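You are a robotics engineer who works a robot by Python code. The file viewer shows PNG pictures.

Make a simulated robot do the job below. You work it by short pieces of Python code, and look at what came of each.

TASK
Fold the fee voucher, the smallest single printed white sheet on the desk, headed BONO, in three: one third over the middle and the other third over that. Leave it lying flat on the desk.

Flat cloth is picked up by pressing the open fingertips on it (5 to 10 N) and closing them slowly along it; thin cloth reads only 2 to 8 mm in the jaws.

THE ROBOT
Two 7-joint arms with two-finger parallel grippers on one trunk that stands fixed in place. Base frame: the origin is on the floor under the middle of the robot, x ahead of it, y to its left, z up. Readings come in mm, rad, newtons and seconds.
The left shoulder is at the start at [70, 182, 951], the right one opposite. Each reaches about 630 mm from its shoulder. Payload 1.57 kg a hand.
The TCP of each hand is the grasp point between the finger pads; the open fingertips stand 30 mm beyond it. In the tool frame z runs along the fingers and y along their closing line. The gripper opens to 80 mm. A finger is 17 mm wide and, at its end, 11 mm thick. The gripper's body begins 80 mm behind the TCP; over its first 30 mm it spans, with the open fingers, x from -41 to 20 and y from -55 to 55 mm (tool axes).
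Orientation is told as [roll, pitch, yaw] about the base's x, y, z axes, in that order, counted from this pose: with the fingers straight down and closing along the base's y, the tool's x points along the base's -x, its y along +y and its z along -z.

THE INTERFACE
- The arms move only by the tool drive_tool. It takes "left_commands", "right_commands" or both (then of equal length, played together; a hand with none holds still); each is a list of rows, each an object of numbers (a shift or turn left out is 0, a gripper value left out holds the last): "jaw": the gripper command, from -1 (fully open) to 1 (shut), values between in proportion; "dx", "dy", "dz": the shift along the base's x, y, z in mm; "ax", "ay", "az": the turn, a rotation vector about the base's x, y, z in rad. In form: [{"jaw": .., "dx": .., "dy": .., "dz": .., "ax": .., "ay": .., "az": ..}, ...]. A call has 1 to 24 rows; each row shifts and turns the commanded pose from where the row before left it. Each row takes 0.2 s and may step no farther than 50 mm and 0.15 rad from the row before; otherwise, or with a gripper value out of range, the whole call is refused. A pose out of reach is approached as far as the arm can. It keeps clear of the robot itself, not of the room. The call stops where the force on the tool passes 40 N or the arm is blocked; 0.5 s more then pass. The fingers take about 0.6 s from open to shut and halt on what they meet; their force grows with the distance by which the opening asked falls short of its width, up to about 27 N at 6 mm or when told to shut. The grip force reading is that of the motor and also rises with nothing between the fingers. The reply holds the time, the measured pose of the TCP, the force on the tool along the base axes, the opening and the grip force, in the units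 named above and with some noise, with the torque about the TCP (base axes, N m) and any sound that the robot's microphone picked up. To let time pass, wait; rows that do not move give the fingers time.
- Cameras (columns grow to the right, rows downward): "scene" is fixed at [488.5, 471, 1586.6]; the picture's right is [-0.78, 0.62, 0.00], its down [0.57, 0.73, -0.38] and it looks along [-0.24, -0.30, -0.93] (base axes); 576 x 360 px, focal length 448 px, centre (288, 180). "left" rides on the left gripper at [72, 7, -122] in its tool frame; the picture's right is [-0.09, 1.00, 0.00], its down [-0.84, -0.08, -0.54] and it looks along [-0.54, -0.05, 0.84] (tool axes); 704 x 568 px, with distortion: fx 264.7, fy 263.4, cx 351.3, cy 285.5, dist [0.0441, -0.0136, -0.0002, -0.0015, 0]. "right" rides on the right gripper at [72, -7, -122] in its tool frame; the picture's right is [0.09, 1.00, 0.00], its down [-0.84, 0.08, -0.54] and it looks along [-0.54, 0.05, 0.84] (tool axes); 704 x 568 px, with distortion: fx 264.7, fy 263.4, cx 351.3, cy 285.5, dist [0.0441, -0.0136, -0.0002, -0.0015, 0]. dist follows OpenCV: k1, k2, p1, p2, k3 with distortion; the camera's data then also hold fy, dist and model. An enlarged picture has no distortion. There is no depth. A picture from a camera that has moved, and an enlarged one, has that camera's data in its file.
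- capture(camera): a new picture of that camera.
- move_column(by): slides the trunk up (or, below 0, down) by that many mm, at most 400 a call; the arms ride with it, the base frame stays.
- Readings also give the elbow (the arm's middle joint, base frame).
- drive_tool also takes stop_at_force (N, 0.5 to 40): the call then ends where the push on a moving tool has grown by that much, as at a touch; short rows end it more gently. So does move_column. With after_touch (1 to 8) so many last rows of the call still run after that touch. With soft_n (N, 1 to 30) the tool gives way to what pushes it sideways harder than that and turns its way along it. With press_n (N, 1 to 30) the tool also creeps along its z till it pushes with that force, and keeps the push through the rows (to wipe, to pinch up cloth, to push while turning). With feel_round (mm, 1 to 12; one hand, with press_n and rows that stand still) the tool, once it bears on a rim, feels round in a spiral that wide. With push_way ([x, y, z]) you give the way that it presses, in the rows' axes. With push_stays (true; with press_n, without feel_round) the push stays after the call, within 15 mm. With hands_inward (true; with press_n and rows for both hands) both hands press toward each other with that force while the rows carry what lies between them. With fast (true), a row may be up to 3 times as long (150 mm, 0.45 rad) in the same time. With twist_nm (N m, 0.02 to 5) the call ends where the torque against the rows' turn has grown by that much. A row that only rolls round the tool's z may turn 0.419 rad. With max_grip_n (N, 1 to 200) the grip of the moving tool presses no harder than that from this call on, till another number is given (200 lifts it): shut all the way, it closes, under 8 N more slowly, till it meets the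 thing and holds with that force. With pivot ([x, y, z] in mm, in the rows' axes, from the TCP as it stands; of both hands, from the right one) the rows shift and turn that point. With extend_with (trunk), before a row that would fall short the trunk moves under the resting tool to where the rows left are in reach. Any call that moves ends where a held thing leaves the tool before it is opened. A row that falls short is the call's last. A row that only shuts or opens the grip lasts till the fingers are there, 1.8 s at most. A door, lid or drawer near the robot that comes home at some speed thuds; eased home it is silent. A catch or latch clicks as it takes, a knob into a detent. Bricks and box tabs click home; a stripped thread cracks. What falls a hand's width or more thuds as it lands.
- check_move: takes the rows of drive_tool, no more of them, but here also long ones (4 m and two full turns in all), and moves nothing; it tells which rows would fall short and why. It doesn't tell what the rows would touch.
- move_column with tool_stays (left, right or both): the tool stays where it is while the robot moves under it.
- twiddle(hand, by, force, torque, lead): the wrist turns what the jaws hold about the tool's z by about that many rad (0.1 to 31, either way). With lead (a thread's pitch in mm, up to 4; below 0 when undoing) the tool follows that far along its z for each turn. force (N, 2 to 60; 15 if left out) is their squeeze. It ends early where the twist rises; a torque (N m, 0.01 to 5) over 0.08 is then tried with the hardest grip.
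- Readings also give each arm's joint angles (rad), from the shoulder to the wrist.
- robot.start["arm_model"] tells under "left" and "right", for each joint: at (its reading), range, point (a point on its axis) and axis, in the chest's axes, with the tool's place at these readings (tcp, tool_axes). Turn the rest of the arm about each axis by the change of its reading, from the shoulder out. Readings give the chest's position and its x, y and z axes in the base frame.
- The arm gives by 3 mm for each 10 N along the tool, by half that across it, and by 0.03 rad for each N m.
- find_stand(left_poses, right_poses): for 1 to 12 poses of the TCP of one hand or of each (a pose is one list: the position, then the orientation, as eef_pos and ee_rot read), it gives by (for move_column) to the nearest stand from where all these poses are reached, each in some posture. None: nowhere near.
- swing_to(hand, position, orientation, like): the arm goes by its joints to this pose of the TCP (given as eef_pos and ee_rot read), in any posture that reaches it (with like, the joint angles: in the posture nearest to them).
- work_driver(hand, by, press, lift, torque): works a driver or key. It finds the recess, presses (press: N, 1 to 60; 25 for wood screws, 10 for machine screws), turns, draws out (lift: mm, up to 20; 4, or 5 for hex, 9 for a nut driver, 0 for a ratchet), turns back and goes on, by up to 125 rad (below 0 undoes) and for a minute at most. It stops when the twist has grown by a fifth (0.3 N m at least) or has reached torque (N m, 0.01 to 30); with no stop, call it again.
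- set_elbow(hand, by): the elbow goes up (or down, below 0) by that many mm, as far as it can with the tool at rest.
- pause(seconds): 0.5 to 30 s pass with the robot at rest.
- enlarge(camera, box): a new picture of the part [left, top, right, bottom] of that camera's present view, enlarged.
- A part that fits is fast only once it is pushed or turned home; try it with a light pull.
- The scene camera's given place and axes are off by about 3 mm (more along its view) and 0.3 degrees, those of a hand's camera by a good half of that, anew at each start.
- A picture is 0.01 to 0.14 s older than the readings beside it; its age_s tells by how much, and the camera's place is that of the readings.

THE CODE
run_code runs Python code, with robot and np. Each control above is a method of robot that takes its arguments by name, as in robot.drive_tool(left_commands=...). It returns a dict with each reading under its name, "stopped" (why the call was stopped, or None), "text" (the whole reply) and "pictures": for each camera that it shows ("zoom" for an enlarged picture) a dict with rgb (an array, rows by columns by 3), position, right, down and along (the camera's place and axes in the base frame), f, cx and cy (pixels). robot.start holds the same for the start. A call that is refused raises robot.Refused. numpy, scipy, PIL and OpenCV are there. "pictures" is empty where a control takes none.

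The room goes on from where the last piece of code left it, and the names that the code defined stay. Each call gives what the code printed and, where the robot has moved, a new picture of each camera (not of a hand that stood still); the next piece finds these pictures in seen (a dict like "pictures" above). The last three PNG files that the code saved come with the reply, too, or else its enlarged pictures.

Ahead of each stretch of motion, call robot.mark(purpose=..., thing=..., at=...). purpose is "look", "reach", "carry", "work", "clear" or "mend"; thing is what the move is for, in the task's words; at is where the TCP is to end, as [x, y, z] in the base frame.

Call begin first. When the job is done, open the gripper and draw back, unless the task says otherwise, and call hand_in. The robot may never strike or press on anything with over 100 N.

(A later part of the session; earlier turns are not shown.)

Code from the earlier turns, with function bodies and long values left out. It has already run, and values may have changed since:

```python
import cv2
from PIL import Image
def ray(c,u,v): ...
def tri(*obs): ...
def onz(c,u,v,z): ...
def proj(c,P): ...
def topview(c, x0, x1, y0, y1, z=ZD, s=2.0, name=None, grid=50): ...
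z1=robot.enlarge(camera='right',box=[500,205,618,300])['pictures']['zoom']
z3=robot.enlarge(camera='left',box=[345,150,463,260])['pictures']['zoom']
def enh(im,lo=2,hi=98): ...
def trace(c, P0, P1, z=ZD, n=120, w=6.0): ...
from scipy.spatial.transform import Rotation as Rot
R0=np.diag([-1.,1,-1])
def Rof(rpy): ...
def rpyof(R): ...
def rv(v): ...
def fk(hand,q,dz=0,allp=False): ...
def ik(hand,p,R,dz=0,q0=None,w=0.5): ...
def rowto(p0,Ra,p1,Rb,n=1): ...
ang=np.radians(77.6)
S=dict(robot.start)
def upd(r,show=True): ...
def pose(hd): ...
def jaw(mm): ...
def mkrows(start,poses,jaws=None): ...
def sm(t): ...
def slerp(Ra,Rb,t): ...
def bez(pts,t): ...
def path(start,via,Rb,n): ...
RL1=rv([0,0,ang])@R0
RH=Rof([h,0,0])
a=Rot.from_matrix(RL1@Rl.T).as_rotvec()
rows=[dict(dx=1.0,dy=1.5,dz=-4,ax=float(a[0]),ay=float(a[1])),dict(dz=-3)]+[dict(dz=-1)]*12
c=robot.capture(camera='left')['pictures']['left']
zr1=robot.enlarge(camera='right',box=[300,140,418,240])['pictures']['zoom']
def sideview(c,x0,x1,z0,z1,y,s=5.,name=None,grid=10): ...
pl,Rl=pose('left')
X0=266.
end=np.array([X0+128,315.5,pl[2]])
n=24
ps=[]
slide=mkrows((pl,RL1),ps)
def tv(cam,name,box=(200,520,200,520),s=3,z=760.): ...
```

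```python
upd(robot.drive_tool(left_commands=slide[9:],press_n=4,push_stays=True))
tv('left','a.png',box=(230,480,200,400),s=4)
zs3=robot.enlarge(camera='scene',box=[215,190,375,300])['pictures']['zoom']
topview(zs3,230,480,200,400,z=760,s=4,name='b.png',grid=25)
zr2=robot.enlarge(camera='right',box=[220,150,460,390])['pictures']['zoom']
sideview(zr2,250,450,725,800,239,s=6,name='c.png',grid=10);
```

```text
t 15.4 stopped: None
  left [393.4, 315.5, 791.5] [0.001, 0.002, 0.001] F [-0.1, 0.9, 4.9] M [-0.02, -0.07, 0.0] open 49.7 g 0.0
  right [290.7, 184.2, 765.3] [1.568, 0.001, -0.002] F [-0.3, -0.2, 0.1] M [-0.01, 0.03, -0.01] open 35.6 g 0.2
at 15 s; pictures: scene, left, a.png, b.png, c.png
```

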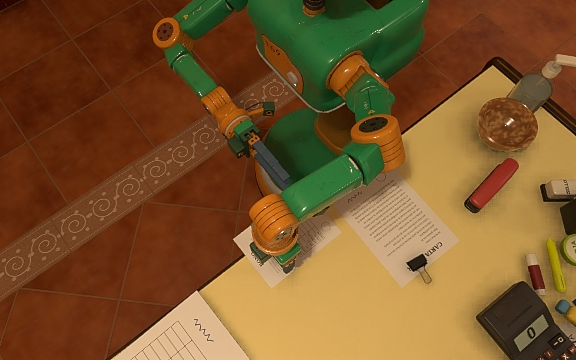

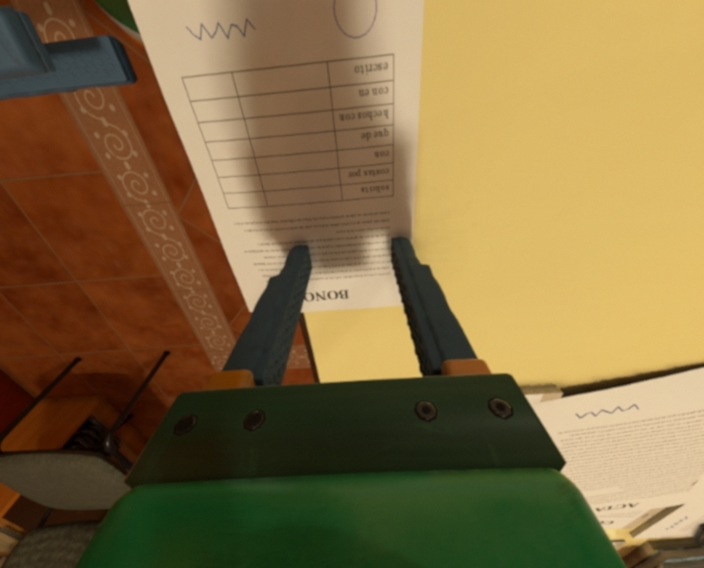

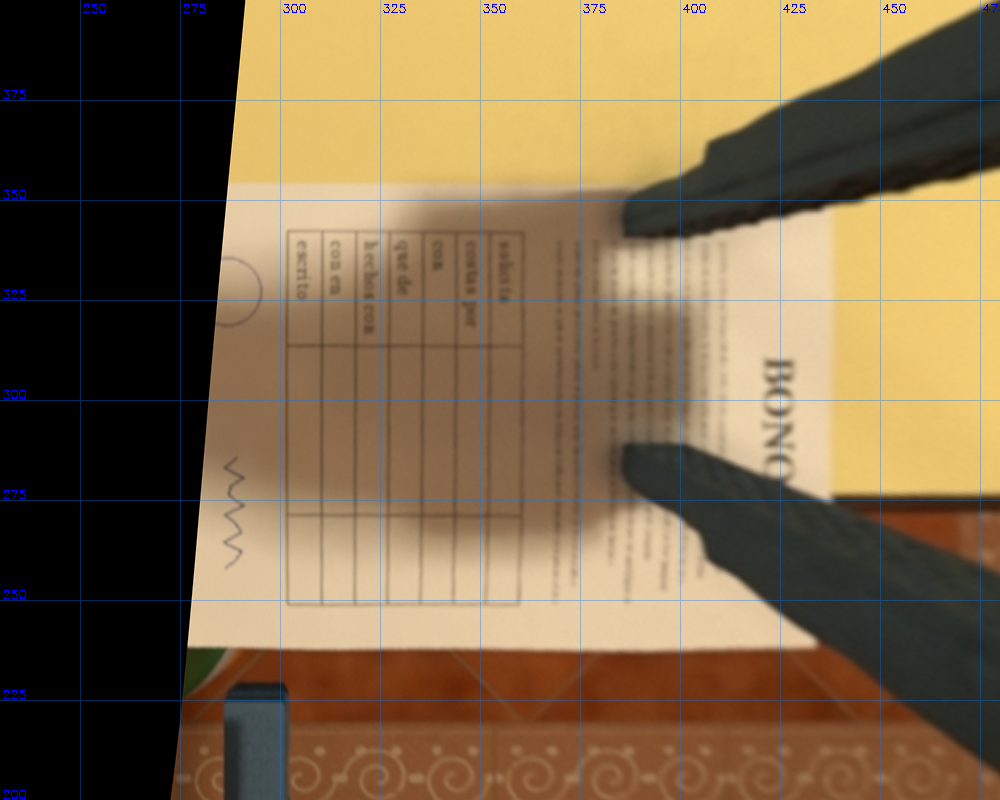

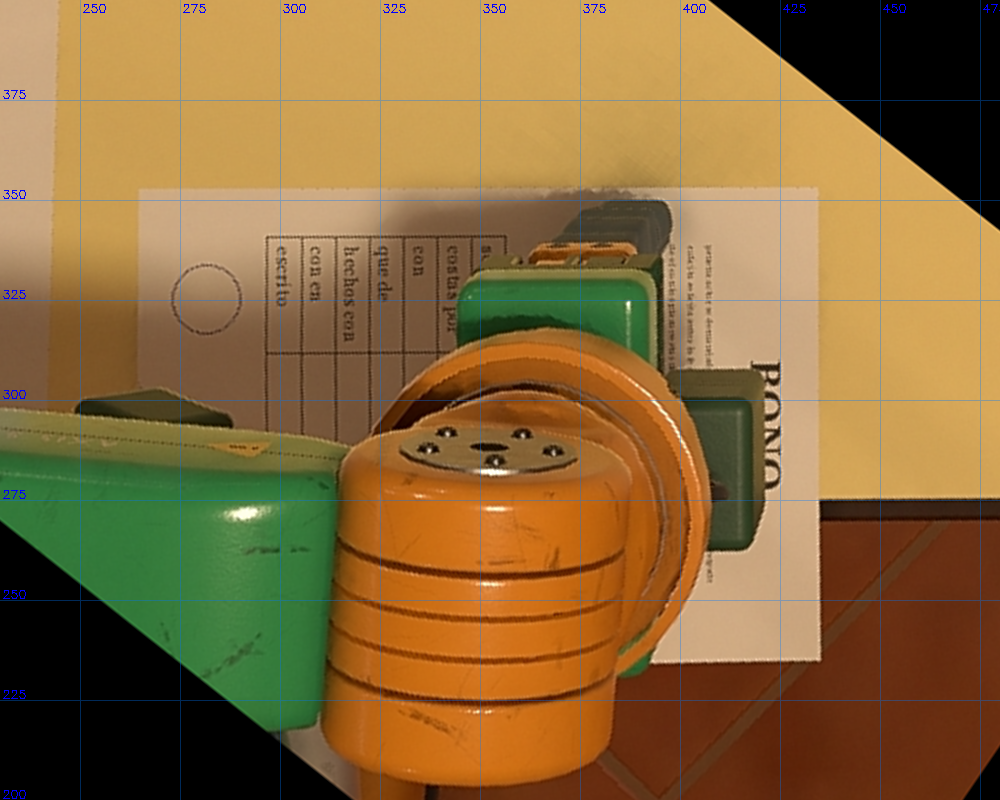

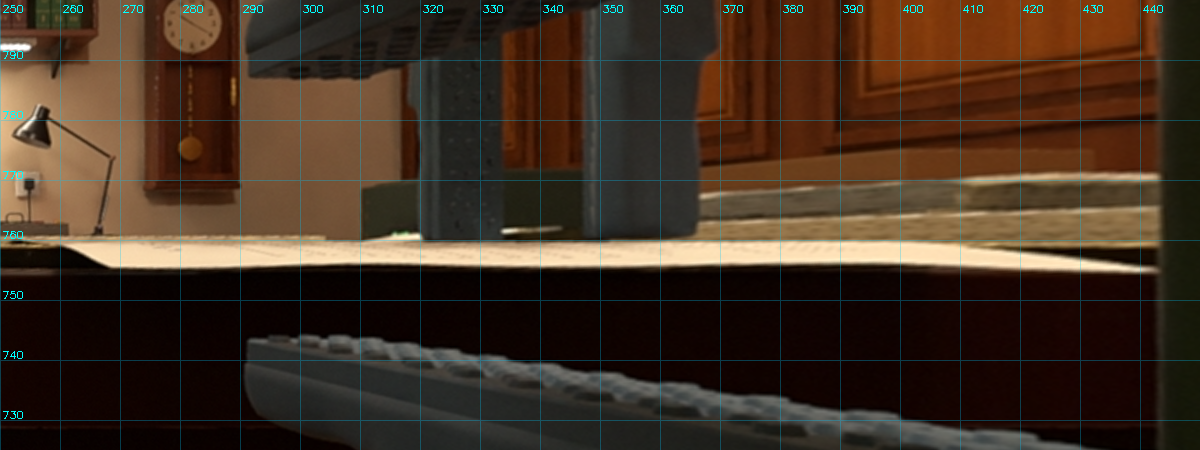

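```python
def fingerbox(hd,p=None,R=None,op=None):
    if p is None: p,R=pose(hd)
    if op is None: op=S[hd+'_opening']
    segs=[]
    for sg in (-1,1):
        ys=[sg*op/2,sg*(op/2+10.5)]
        for zt in (30,-5):
            q=[[-8.5,ys[0],zt],[8.5,ys[0],zt],[8.5,ys[1],zt],[-8.5,ys[1],zt]]
            segs+=[(q[i],q[(i+1)%4]) for i in range(4)]
        segs+=[([x,y,30],[x,y,-5]) for x in (-8.5,8.5) for y in ys]
    return [(R@np.array(a)+p,R@np.array(b)+p) for a,b in segs]
def draw(c,segs,name,k=1.5):
    im=cv2.resize(c['rgb'],None,fx=k,fy=k,interpolation=cv2.INTER_CUBIC)
    for a,b in segs:
        uv=(proj(c,[a,b])+0.5)*k-0.5
        if np.abs(uv).max()<1e4: cv2.line(im,tuple(np.round(uv[0]).astype(int).tolist()),tuple(np.round(uv[1]).astype(int).tolist()),(0,255,0),1,cv2.LINE_AA)
    Image.fromarray(im).save(name)
def rect(x0,x1,y0,y1,z): 
    q=[[x0,y0,z],[x1,y0,z],[x1,y1,z],[x0,y1,z]];return [(np.array(q[i]),np.array(q[(i+1)%4])) for i in range(4)]
segs=fingerbox('right')+fingerbox('left')+rect(266,436,235,353.5,760)+[(np.array([200,270,755]),np.array([520,270,755]))]
draw(robot.enlarge(camera='left',box=[20,0,470,390])['pictures']['zoom'],segs,'a.png',2)
draw(robot.enlarge(camera='scene',box=[225,150,355,295])['pictures']['zoom'],segs,'b.png',2.5)
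draw(zr2,segs,'c.png',2)
```

```text
at 15 s; pictures: a.png, b.png, c.png
```

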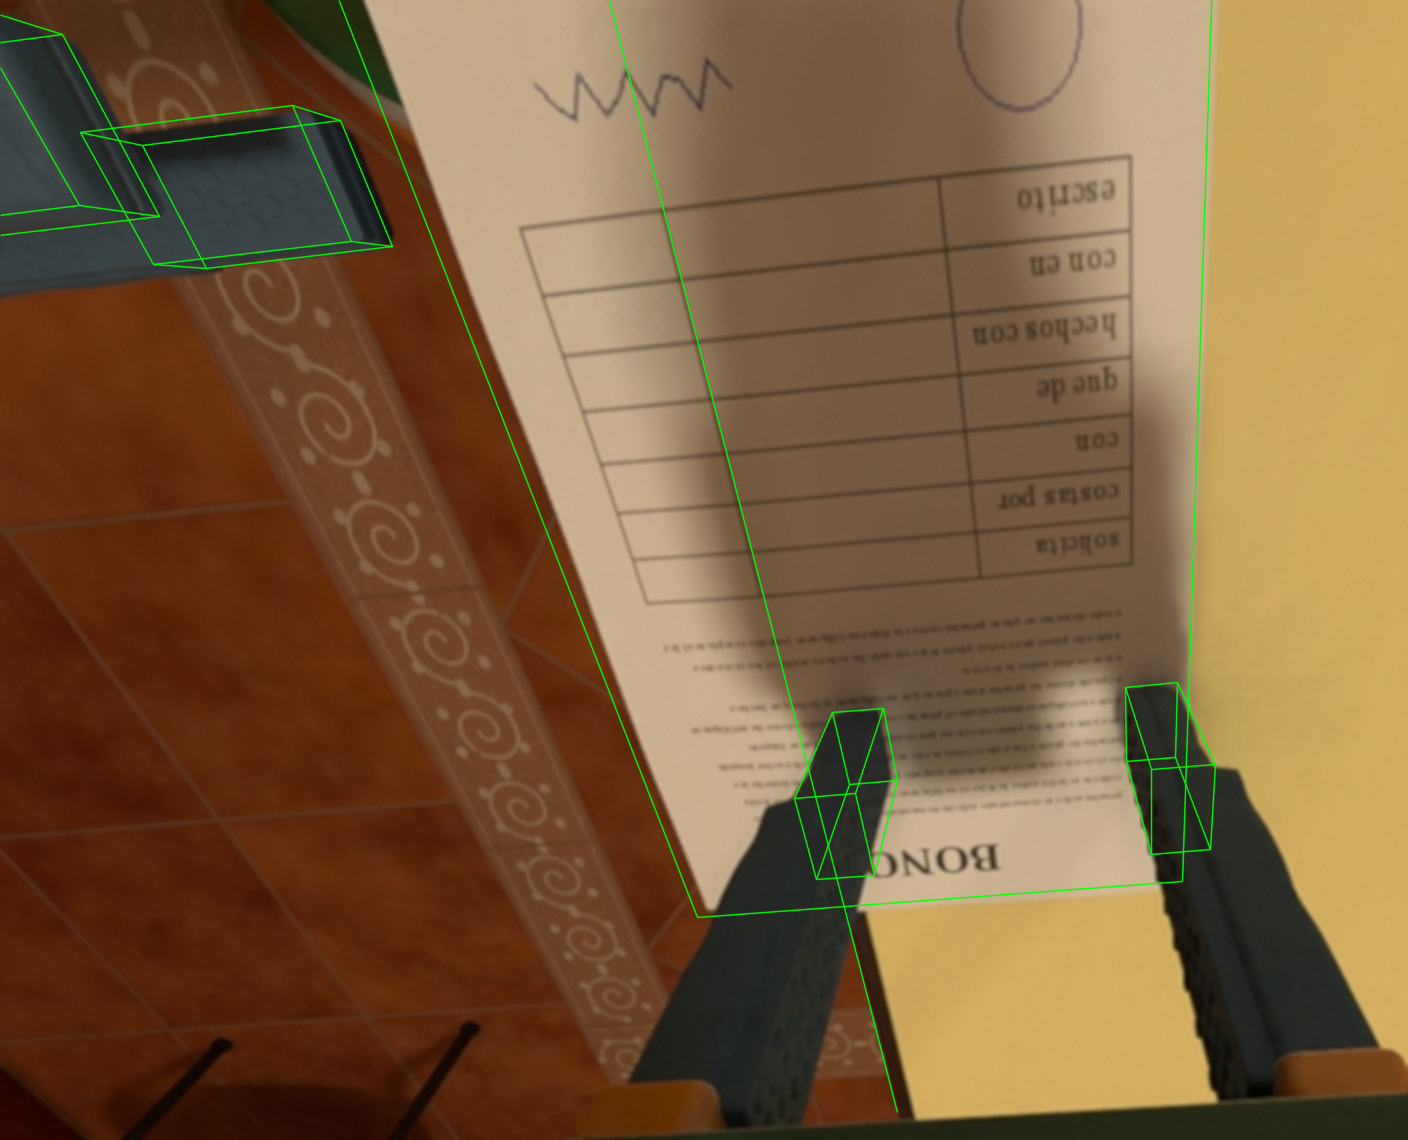

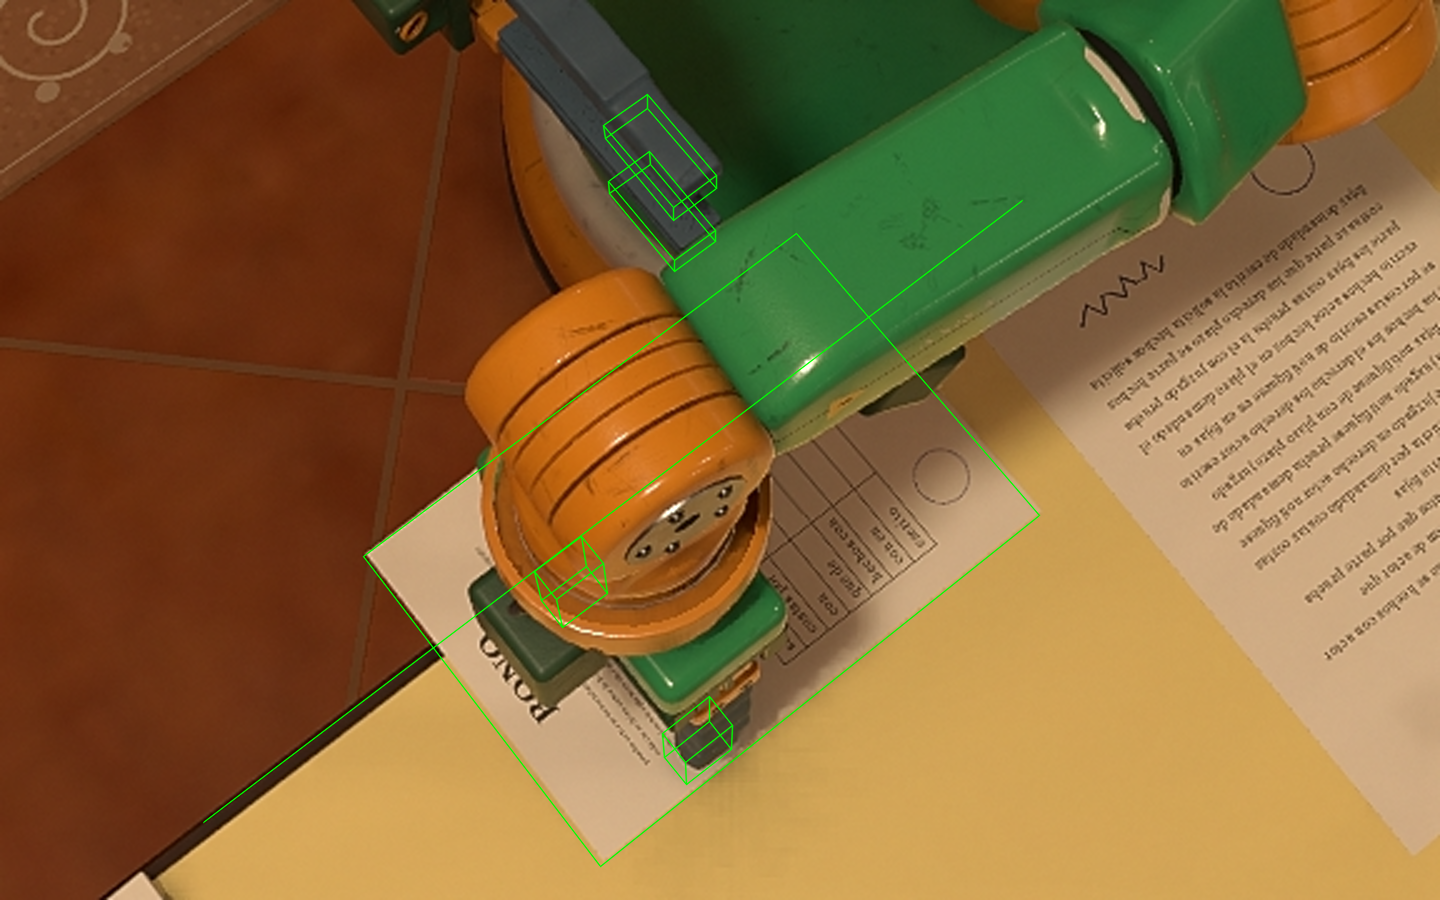

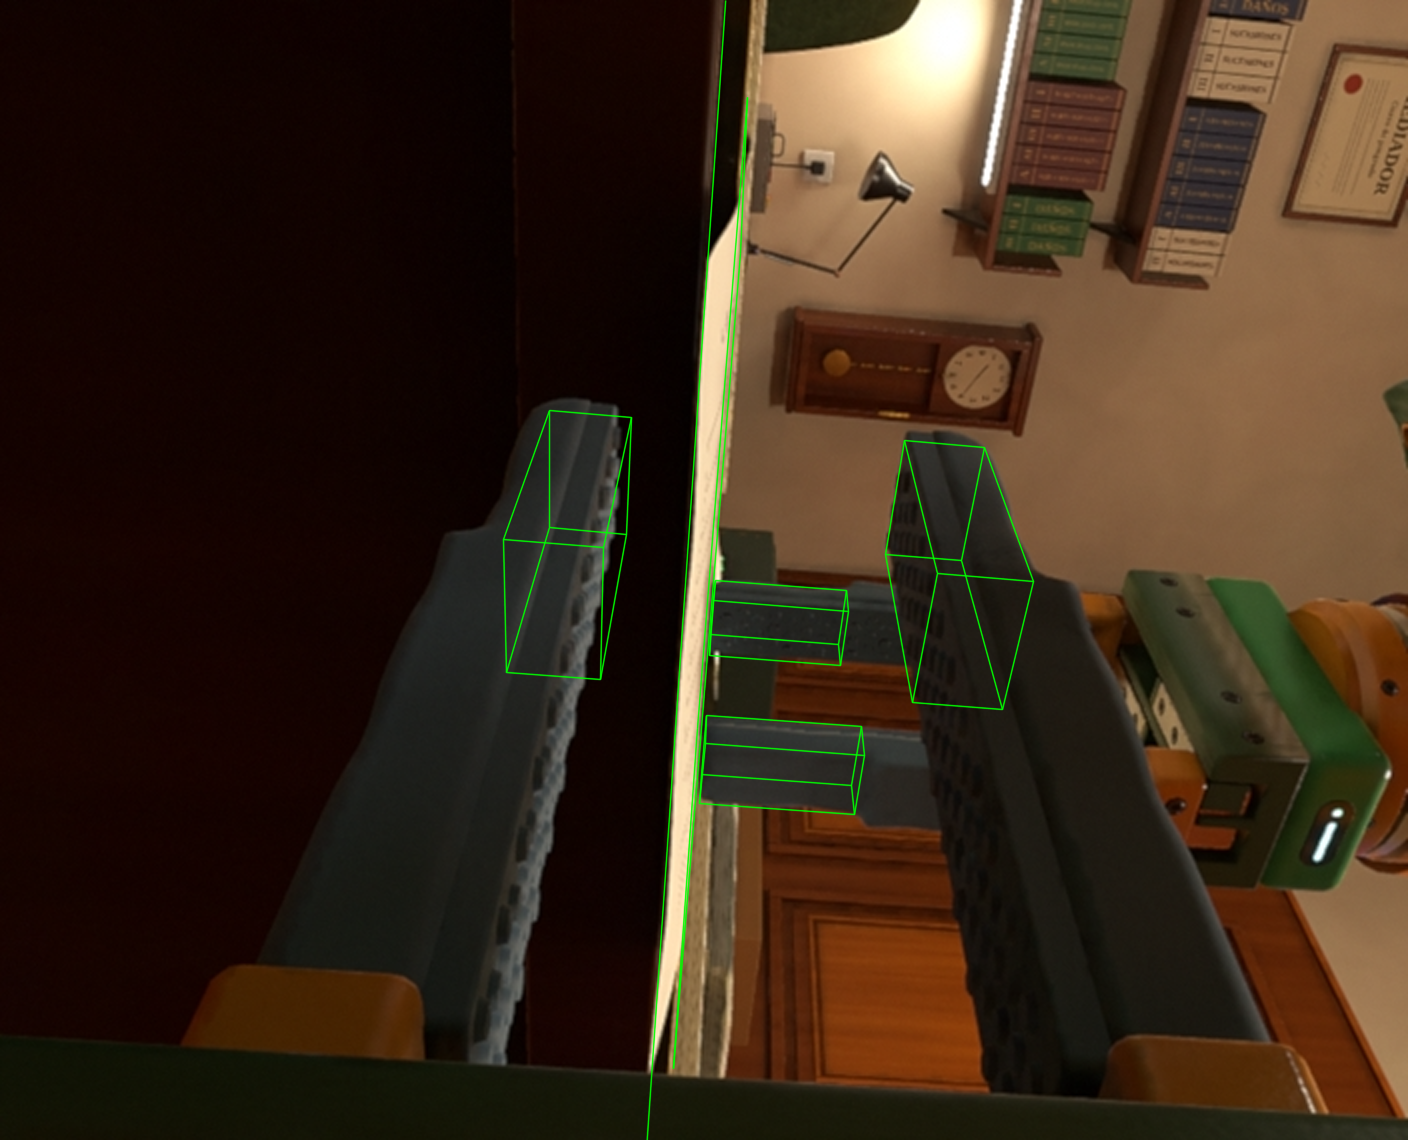

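```python
G1=np.array([286.,235.5,760.5])
robot.mark(purpose='reach',thing='bottom third of the fee voucher',at=G1.tolist())
st=pose('right')
rows=mkrows(st,path(st,[[287,205,760.5],G1],RH,7))
rows+=[dict(jaw=jaw(20)),dict(jaw=jaw(8)),dict(jaw=1.0),{}]
r=upd(robot.drive_tool(right_commands=rows,max_grip_n=15))
print(r['text'])
zr3=robot.enlarge(camera='right',box=[240,170,460,370])['pictures']['zoom']
Image.fromarray(np.rot90(zr3['rgb'])).resize((1140,1408),Image.LANCZOS).save('a.png')
```

```text
t 19.7 stopped: None
  left [393.3, 315.4, 791.5] [0.001, 0.004, 0.001] F [-0.9, 0.6, 4.2] M [0.01, 0.01, 0.01] open 49.7 g 0.1
  right [286.0, 237.1, 760.6] [1.569, 0.001, -0.002] F [-0.3, 0.4, 1.2] M [0.0, -0.01, -0.03] open 1.7 g 16.3
time_s: 19.7
left_eef_pos: [393.3, 315.4, 791.5]
left_ee_rot: [0.001, 0.004, 0.001]
left_wrist_force: [-0.9, 0.6, 4.2]
left_mean force: [-0.15, 0.97, 3.86]
left_still pressing with: 4
left_moment: [0.01, 0.01, 0.01]
left_opening: 49.7
left_gripper_force: 0.1
left_joint angles: [-0.653, 2.436, 0.565, 1.122, 2.274, -1.621, 0.086]
left_elbow: [189.4, 314.7, 976.8]
right_eef_pos: [286.0, 237.1, 760.6]
right_ee_rot: [1.569, 0.001, -0.002]
right_wrist_force: [-0.3, 0.4, 1.2]
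right_mean force: [0.02, 0.12, 0.3]
right_moment: [0.0, -0.01, -0.03]
right_opening: 1.7
right_gripper_force: 16.3
right_joint angles: [1.049, 0.07, -1.449, 1.696, -2.004, 0.131, -1.648]
right_elbow: [262.5, -174.4, 744.3]
right joints allow a turn about the tool's z of: [2.967, -2.269]
trunk travel left (down, up): [-488.0, 452.0]
chest position: [2.9, 1.5, 850.2]
chest axes: [[1.0, 0.0, -0.002], [0.0, 1.0, -0.0016], [0.002, 0.0016, 1.0]]
at 20 s; pictures: scene, right, a.png
```

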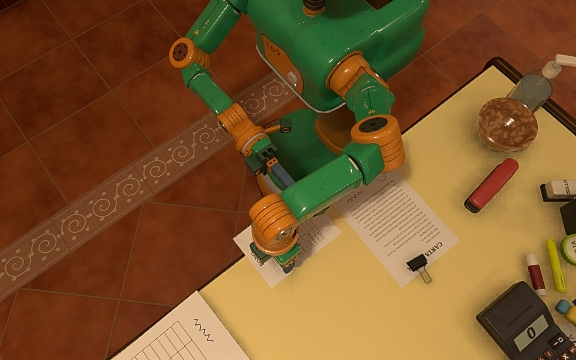

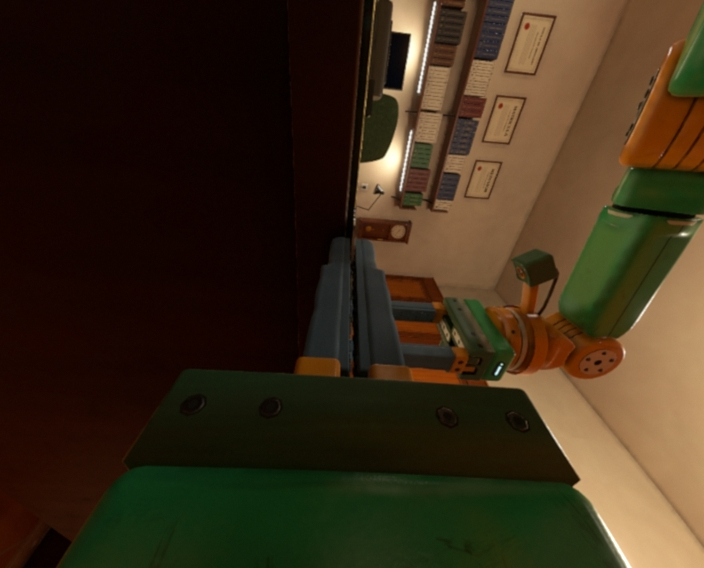

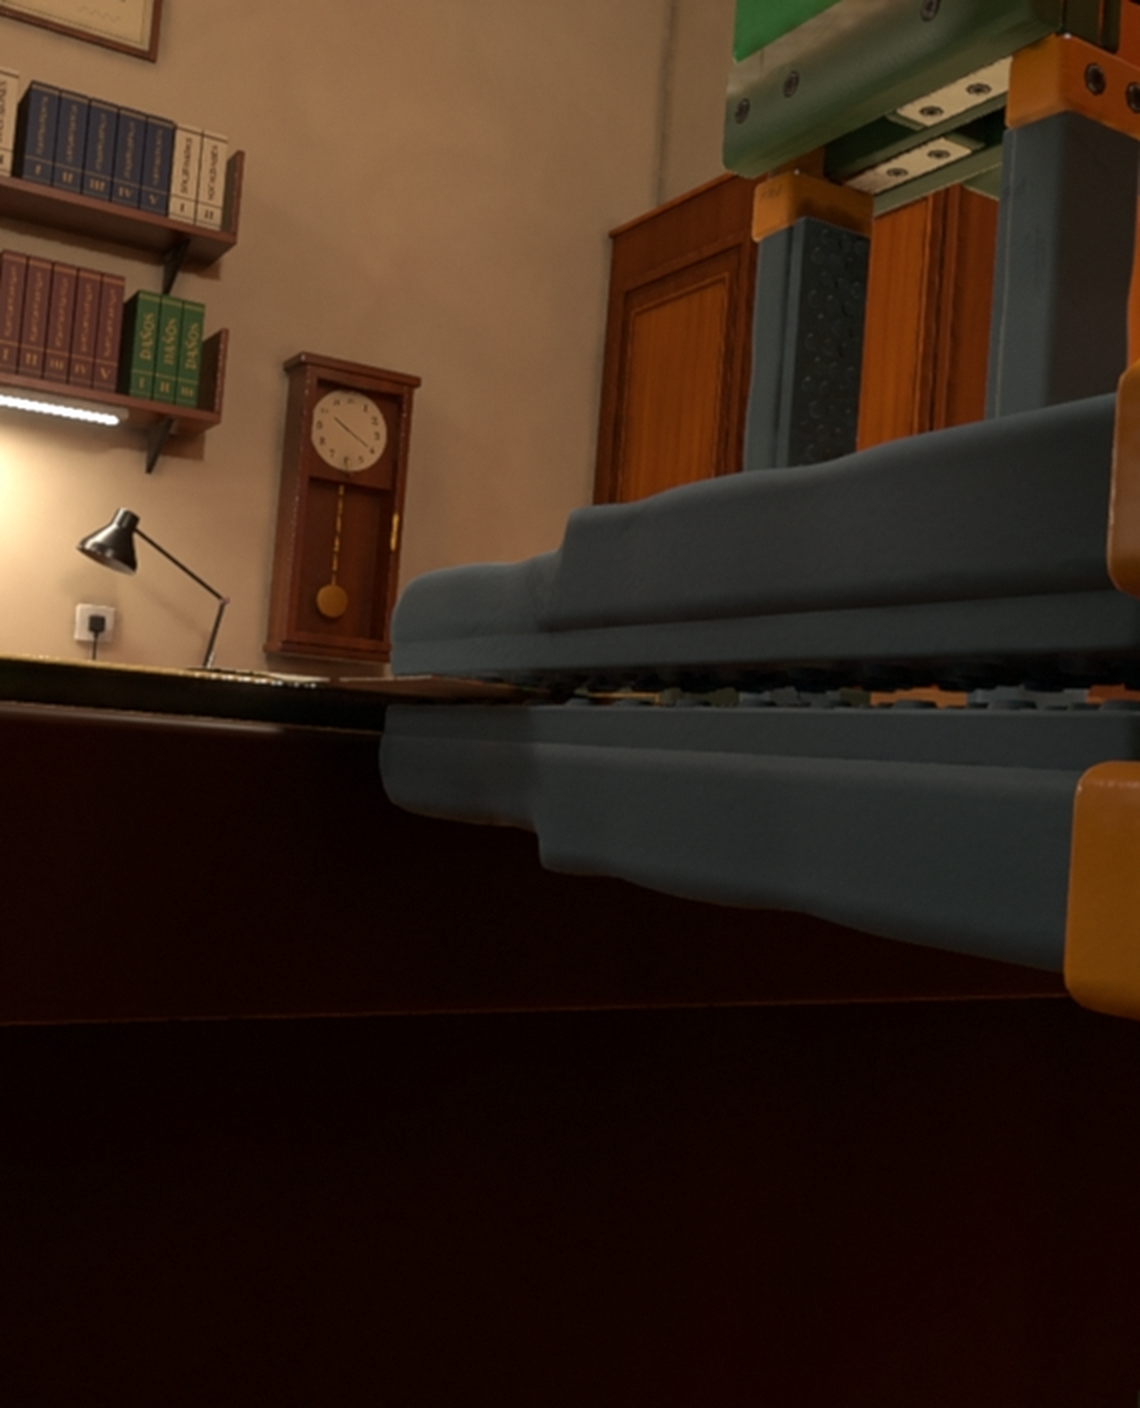

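```python
def flap(th,xc,r,y,sg=1,z0=761.,thmax=np.radians(159),l0=45,Rb=None):
    l=max(l0*(1-(th/thmax)**2),0)
    if th<1e-4: dx,dz=-r,0
    else:
        Rr=l/th
        dx=l/2-Rr*np.sin(th)-(r-l/2)*np.cos(th);dz=Rr*(1-np.cos(th))+(r-l/2)*np.sin(th)
    return np.array([xc+sg*dx,y,z0+dz]),rv([0,sg*th,0])@(RH if Rb is None else Rb)
XC=266+170/3;RG=XC-286;YG=237.0
st=pose('right')
ths=[np.radians(100)*(0.5*sm(i/16)+0.5*i/16) for i in range(1,17)]
ps=[flap(t,XC,RG,YG) for t in ths]
rows=mkrows(st,ps)
more=mkrows(ps[-1],[flap(np.radians(d),XC,RG,YG+44) for d in (120,140,159)])
print(robot.check_move(right_commands=rows+more)['text'])
robot.mark(purpose='work',thing='bottom third of the fee voucher',at=ps[-1][0].tolist())
upd(robot.drive_tool(right_commands=rows));print(ps[-1][0])
def big(cam,box,name,k=1.6,rot=0):
    c=robot.enlarge(camera=cam,box=box)['pictures']['zoom']
    im=np.rot90(c['rgb'],rot)
    Image.fromarray(im).resize((int(im.shape[1]*k),int(im.shape[0]*k)),Image.LANCZOS).save(name);return c
big('right',[220,130,500,370],'a.png');big('scene',[220,185,370,295],'b.png');
```

```text
every row is in reach
t 23.3 stopped: None
  left [393.2, 315.3, 791.5] [0.001, 0.002, -0.001] F [-0.2, 0.2, 3.2] M [-0.01, 0.0, 0.0] open 49.7 g 0.2
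  right [323.2, 236.8, 800.0] [-1.587, 1.395, 3.121] F [0.1, -0.6, 0.2] M [-0.01, -0.02, 0.04] open 1.7 g 16.2
[324.92 237.   802.01]
at 23 s; pictures: scene, right, a.png, b.png
```

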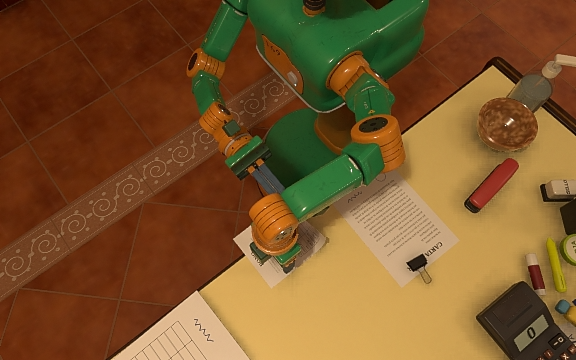

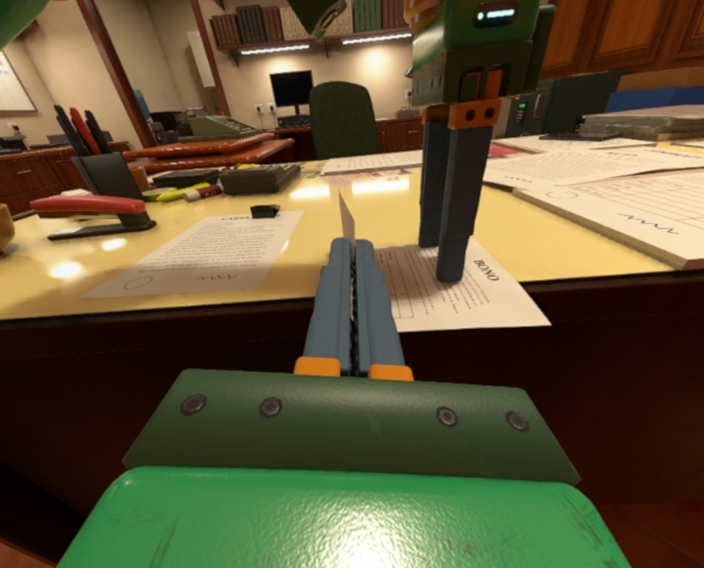

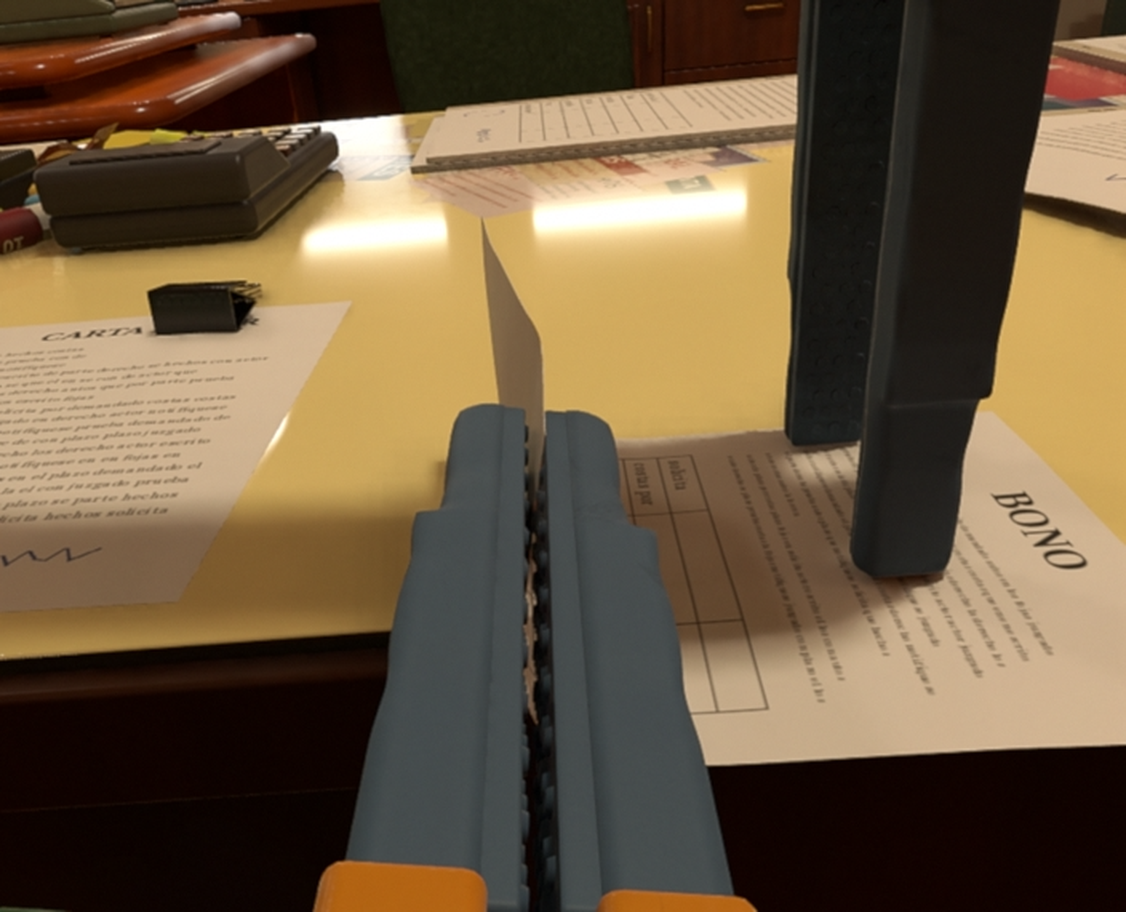

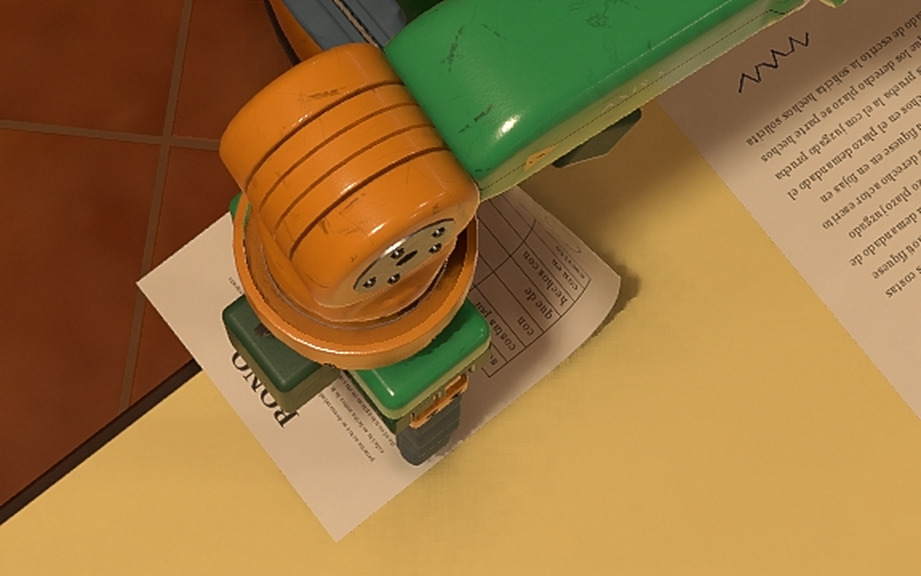

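```python
n=14;SH=40.
cmdR=ps[-1]
ps2=[];lrows=[];prev=0
for i in range(1,n+1):
    t=sm(i/n);k=sm(i/(n-3))
    p,R=flap(np.radians(100+50*t),XC,RG,YG+SH*k)
    ps2.append((p,R))
    lrows.append(dict(dy=float(SH*(k-prev)),dz=float(-0.6*(k-prev))));prev=k
rrows=mkrows(cmdR,ps2)
print(robot.check_move(left_commands=lrows,right_commands=rrows)['text'])
robot.mark(purpose='work',thing='bottom third of the fee voucher',at=ps2[-1][0].tolist())
upd(robot.drive_tool(left_commands=lrows,right_commands=rrows));print(ps2[-1][0])
cr=big('right',[220,130,500,370],'a.png',rot=-1);cs=big('scene',[235,200,385,310],'b.png');cl=tv('left','c.png',box=(280,460,250,420),s=5)
```

```text
every row is in reach
t 26.6 stopped: None
  left [393.4, 355.5, 791.3] [0.001, 0.004, 0.001] F [0.7, -1.6, 3.9] M [-0.01, -0.06, 0.0] open 49.7 g 0.1
  right [353.2, 276.6, 780.4] [-1.568, 0.523, 3.14] F [-0.2, 0.0, 0.4] M [0.01, -0.02, -0.01] open 1.7 g 16.2
[353.81 277.   781.62]
at 27 s; pictures: scene, right, left, a.png, b.png, c.png
```

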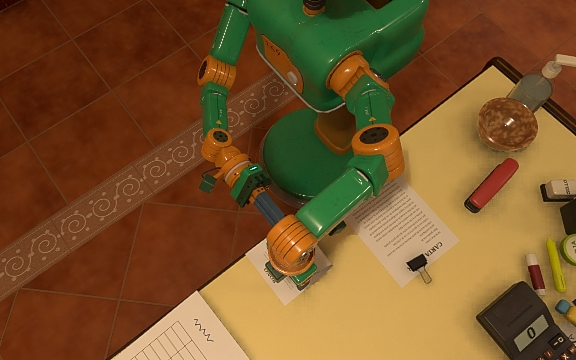

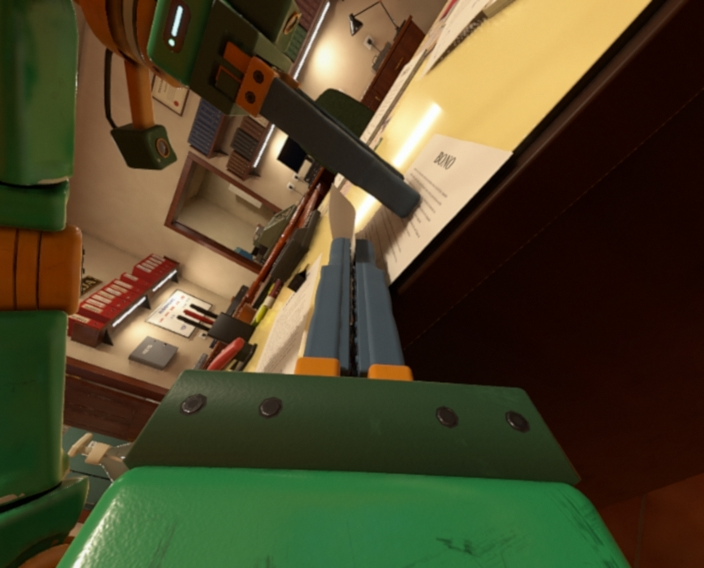

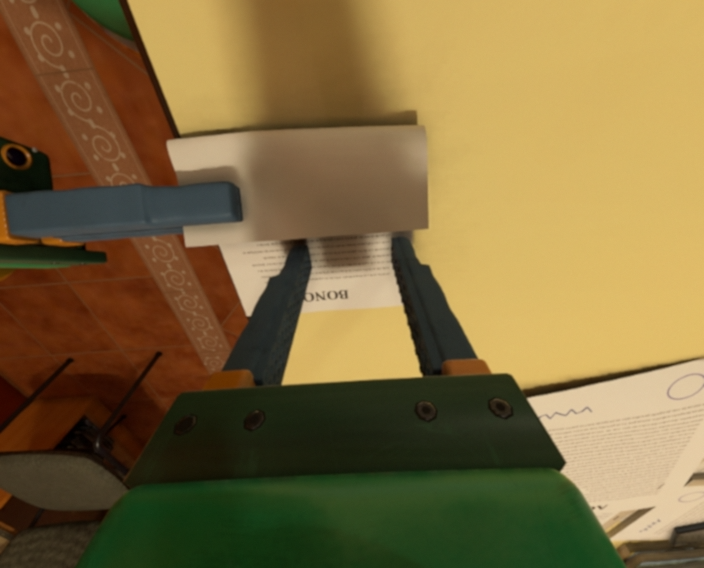

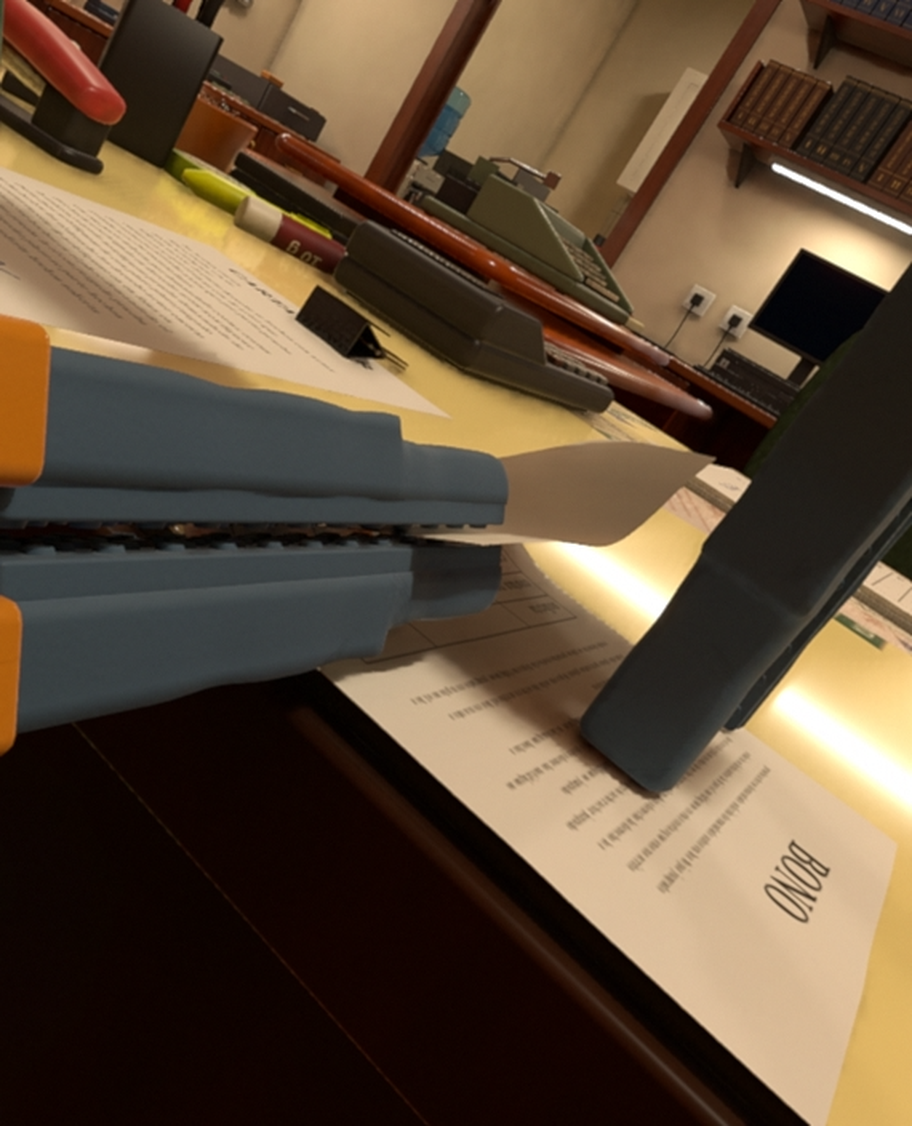

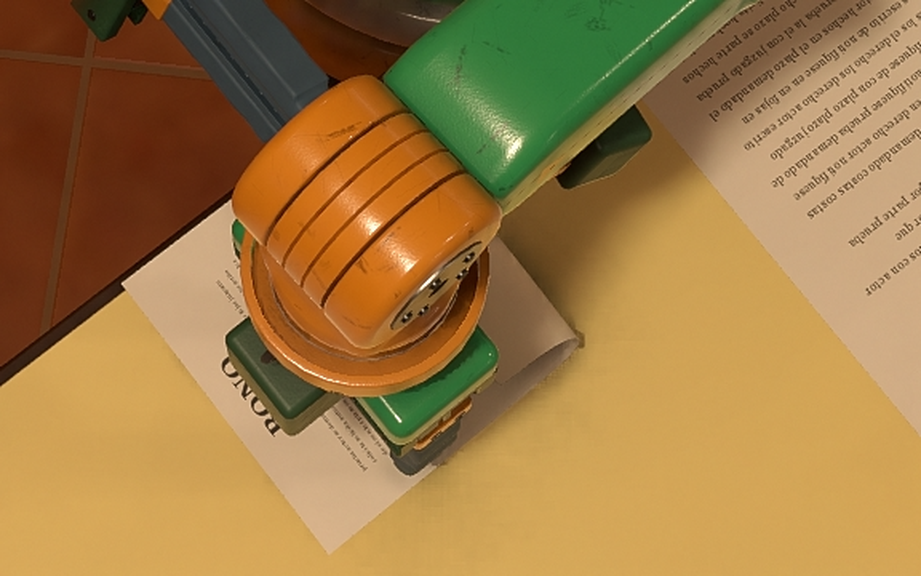

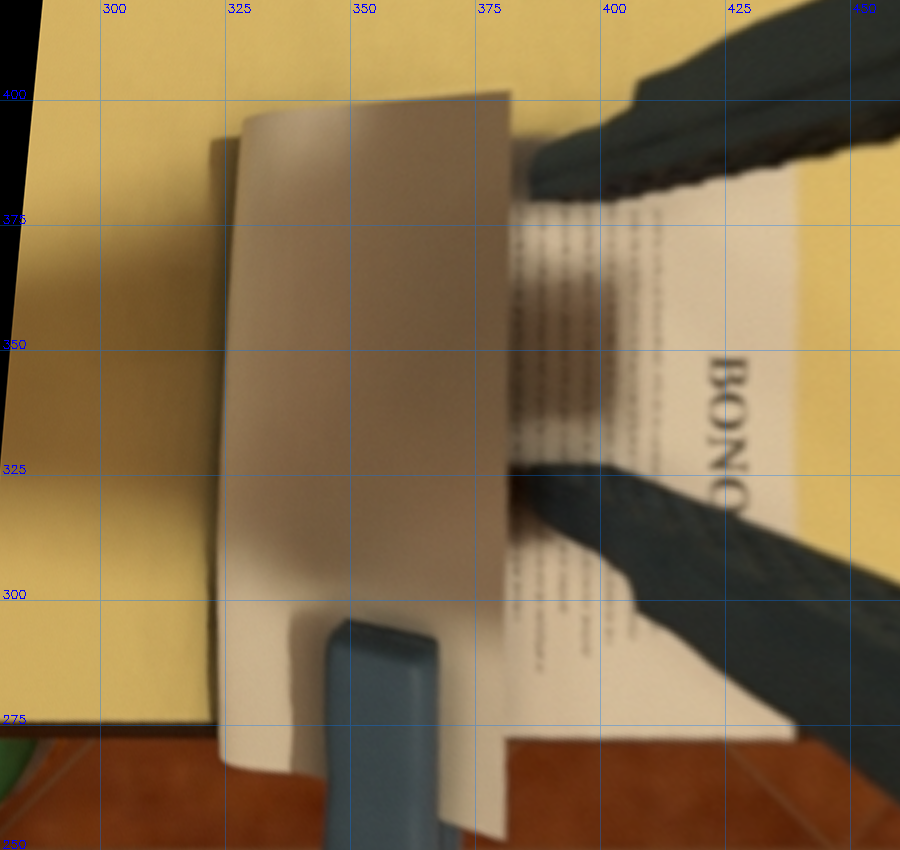

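```python
Rpin=rv([-0.05,0,0])@rv([0,np.radians(162),0])@RH
tgt=np.array([356.6,277.0,777.8])
ps3=[(ps2[-1][0]+(tgt-ps2[-1][0])*i/4,slerp(ps2[-1][1],Rpin,i/4)) for i in range(1,5)]
rows=mkrows(ps2[-1],ps3)+[dict(dz=-0.7)]*8
robot.mark(purpose='work',thing='bottom third of the fee voucher',at=[356.6,277.,775.])
upd(robot.drive_tool(right_commands=rows,stop_at_force=3))
cr=big('right',[260,150,500,350],'a.png',rot=-1);cs=big('scene',[245,230,345,295],'b.png');cl=big('left',[150,90,460,330],'c.png')
```

```text
t 28.2 stopped: stopped in row 6 (right hand): the force on the tool changed by as much as was asked; the commanded pose now lies on the row's line, as far along as the tool got
  left [393.7, 355.4, 791.4] [0.001, 0.006, -0.001] F [0.0, -0.4, 1.9] M [-0.01, 0.0, 0.01] open 49.9 g 0.1
  right [355.3, 276.2, 777.3] [-1.52, 0.325, -3.129] F [-0.4, 0.3, 2.9] M [0.03, -0.02, 0.08] open 1.7 g 16.0
at 28 s; pictures: scene, right, a.png, b.png, c.png
```

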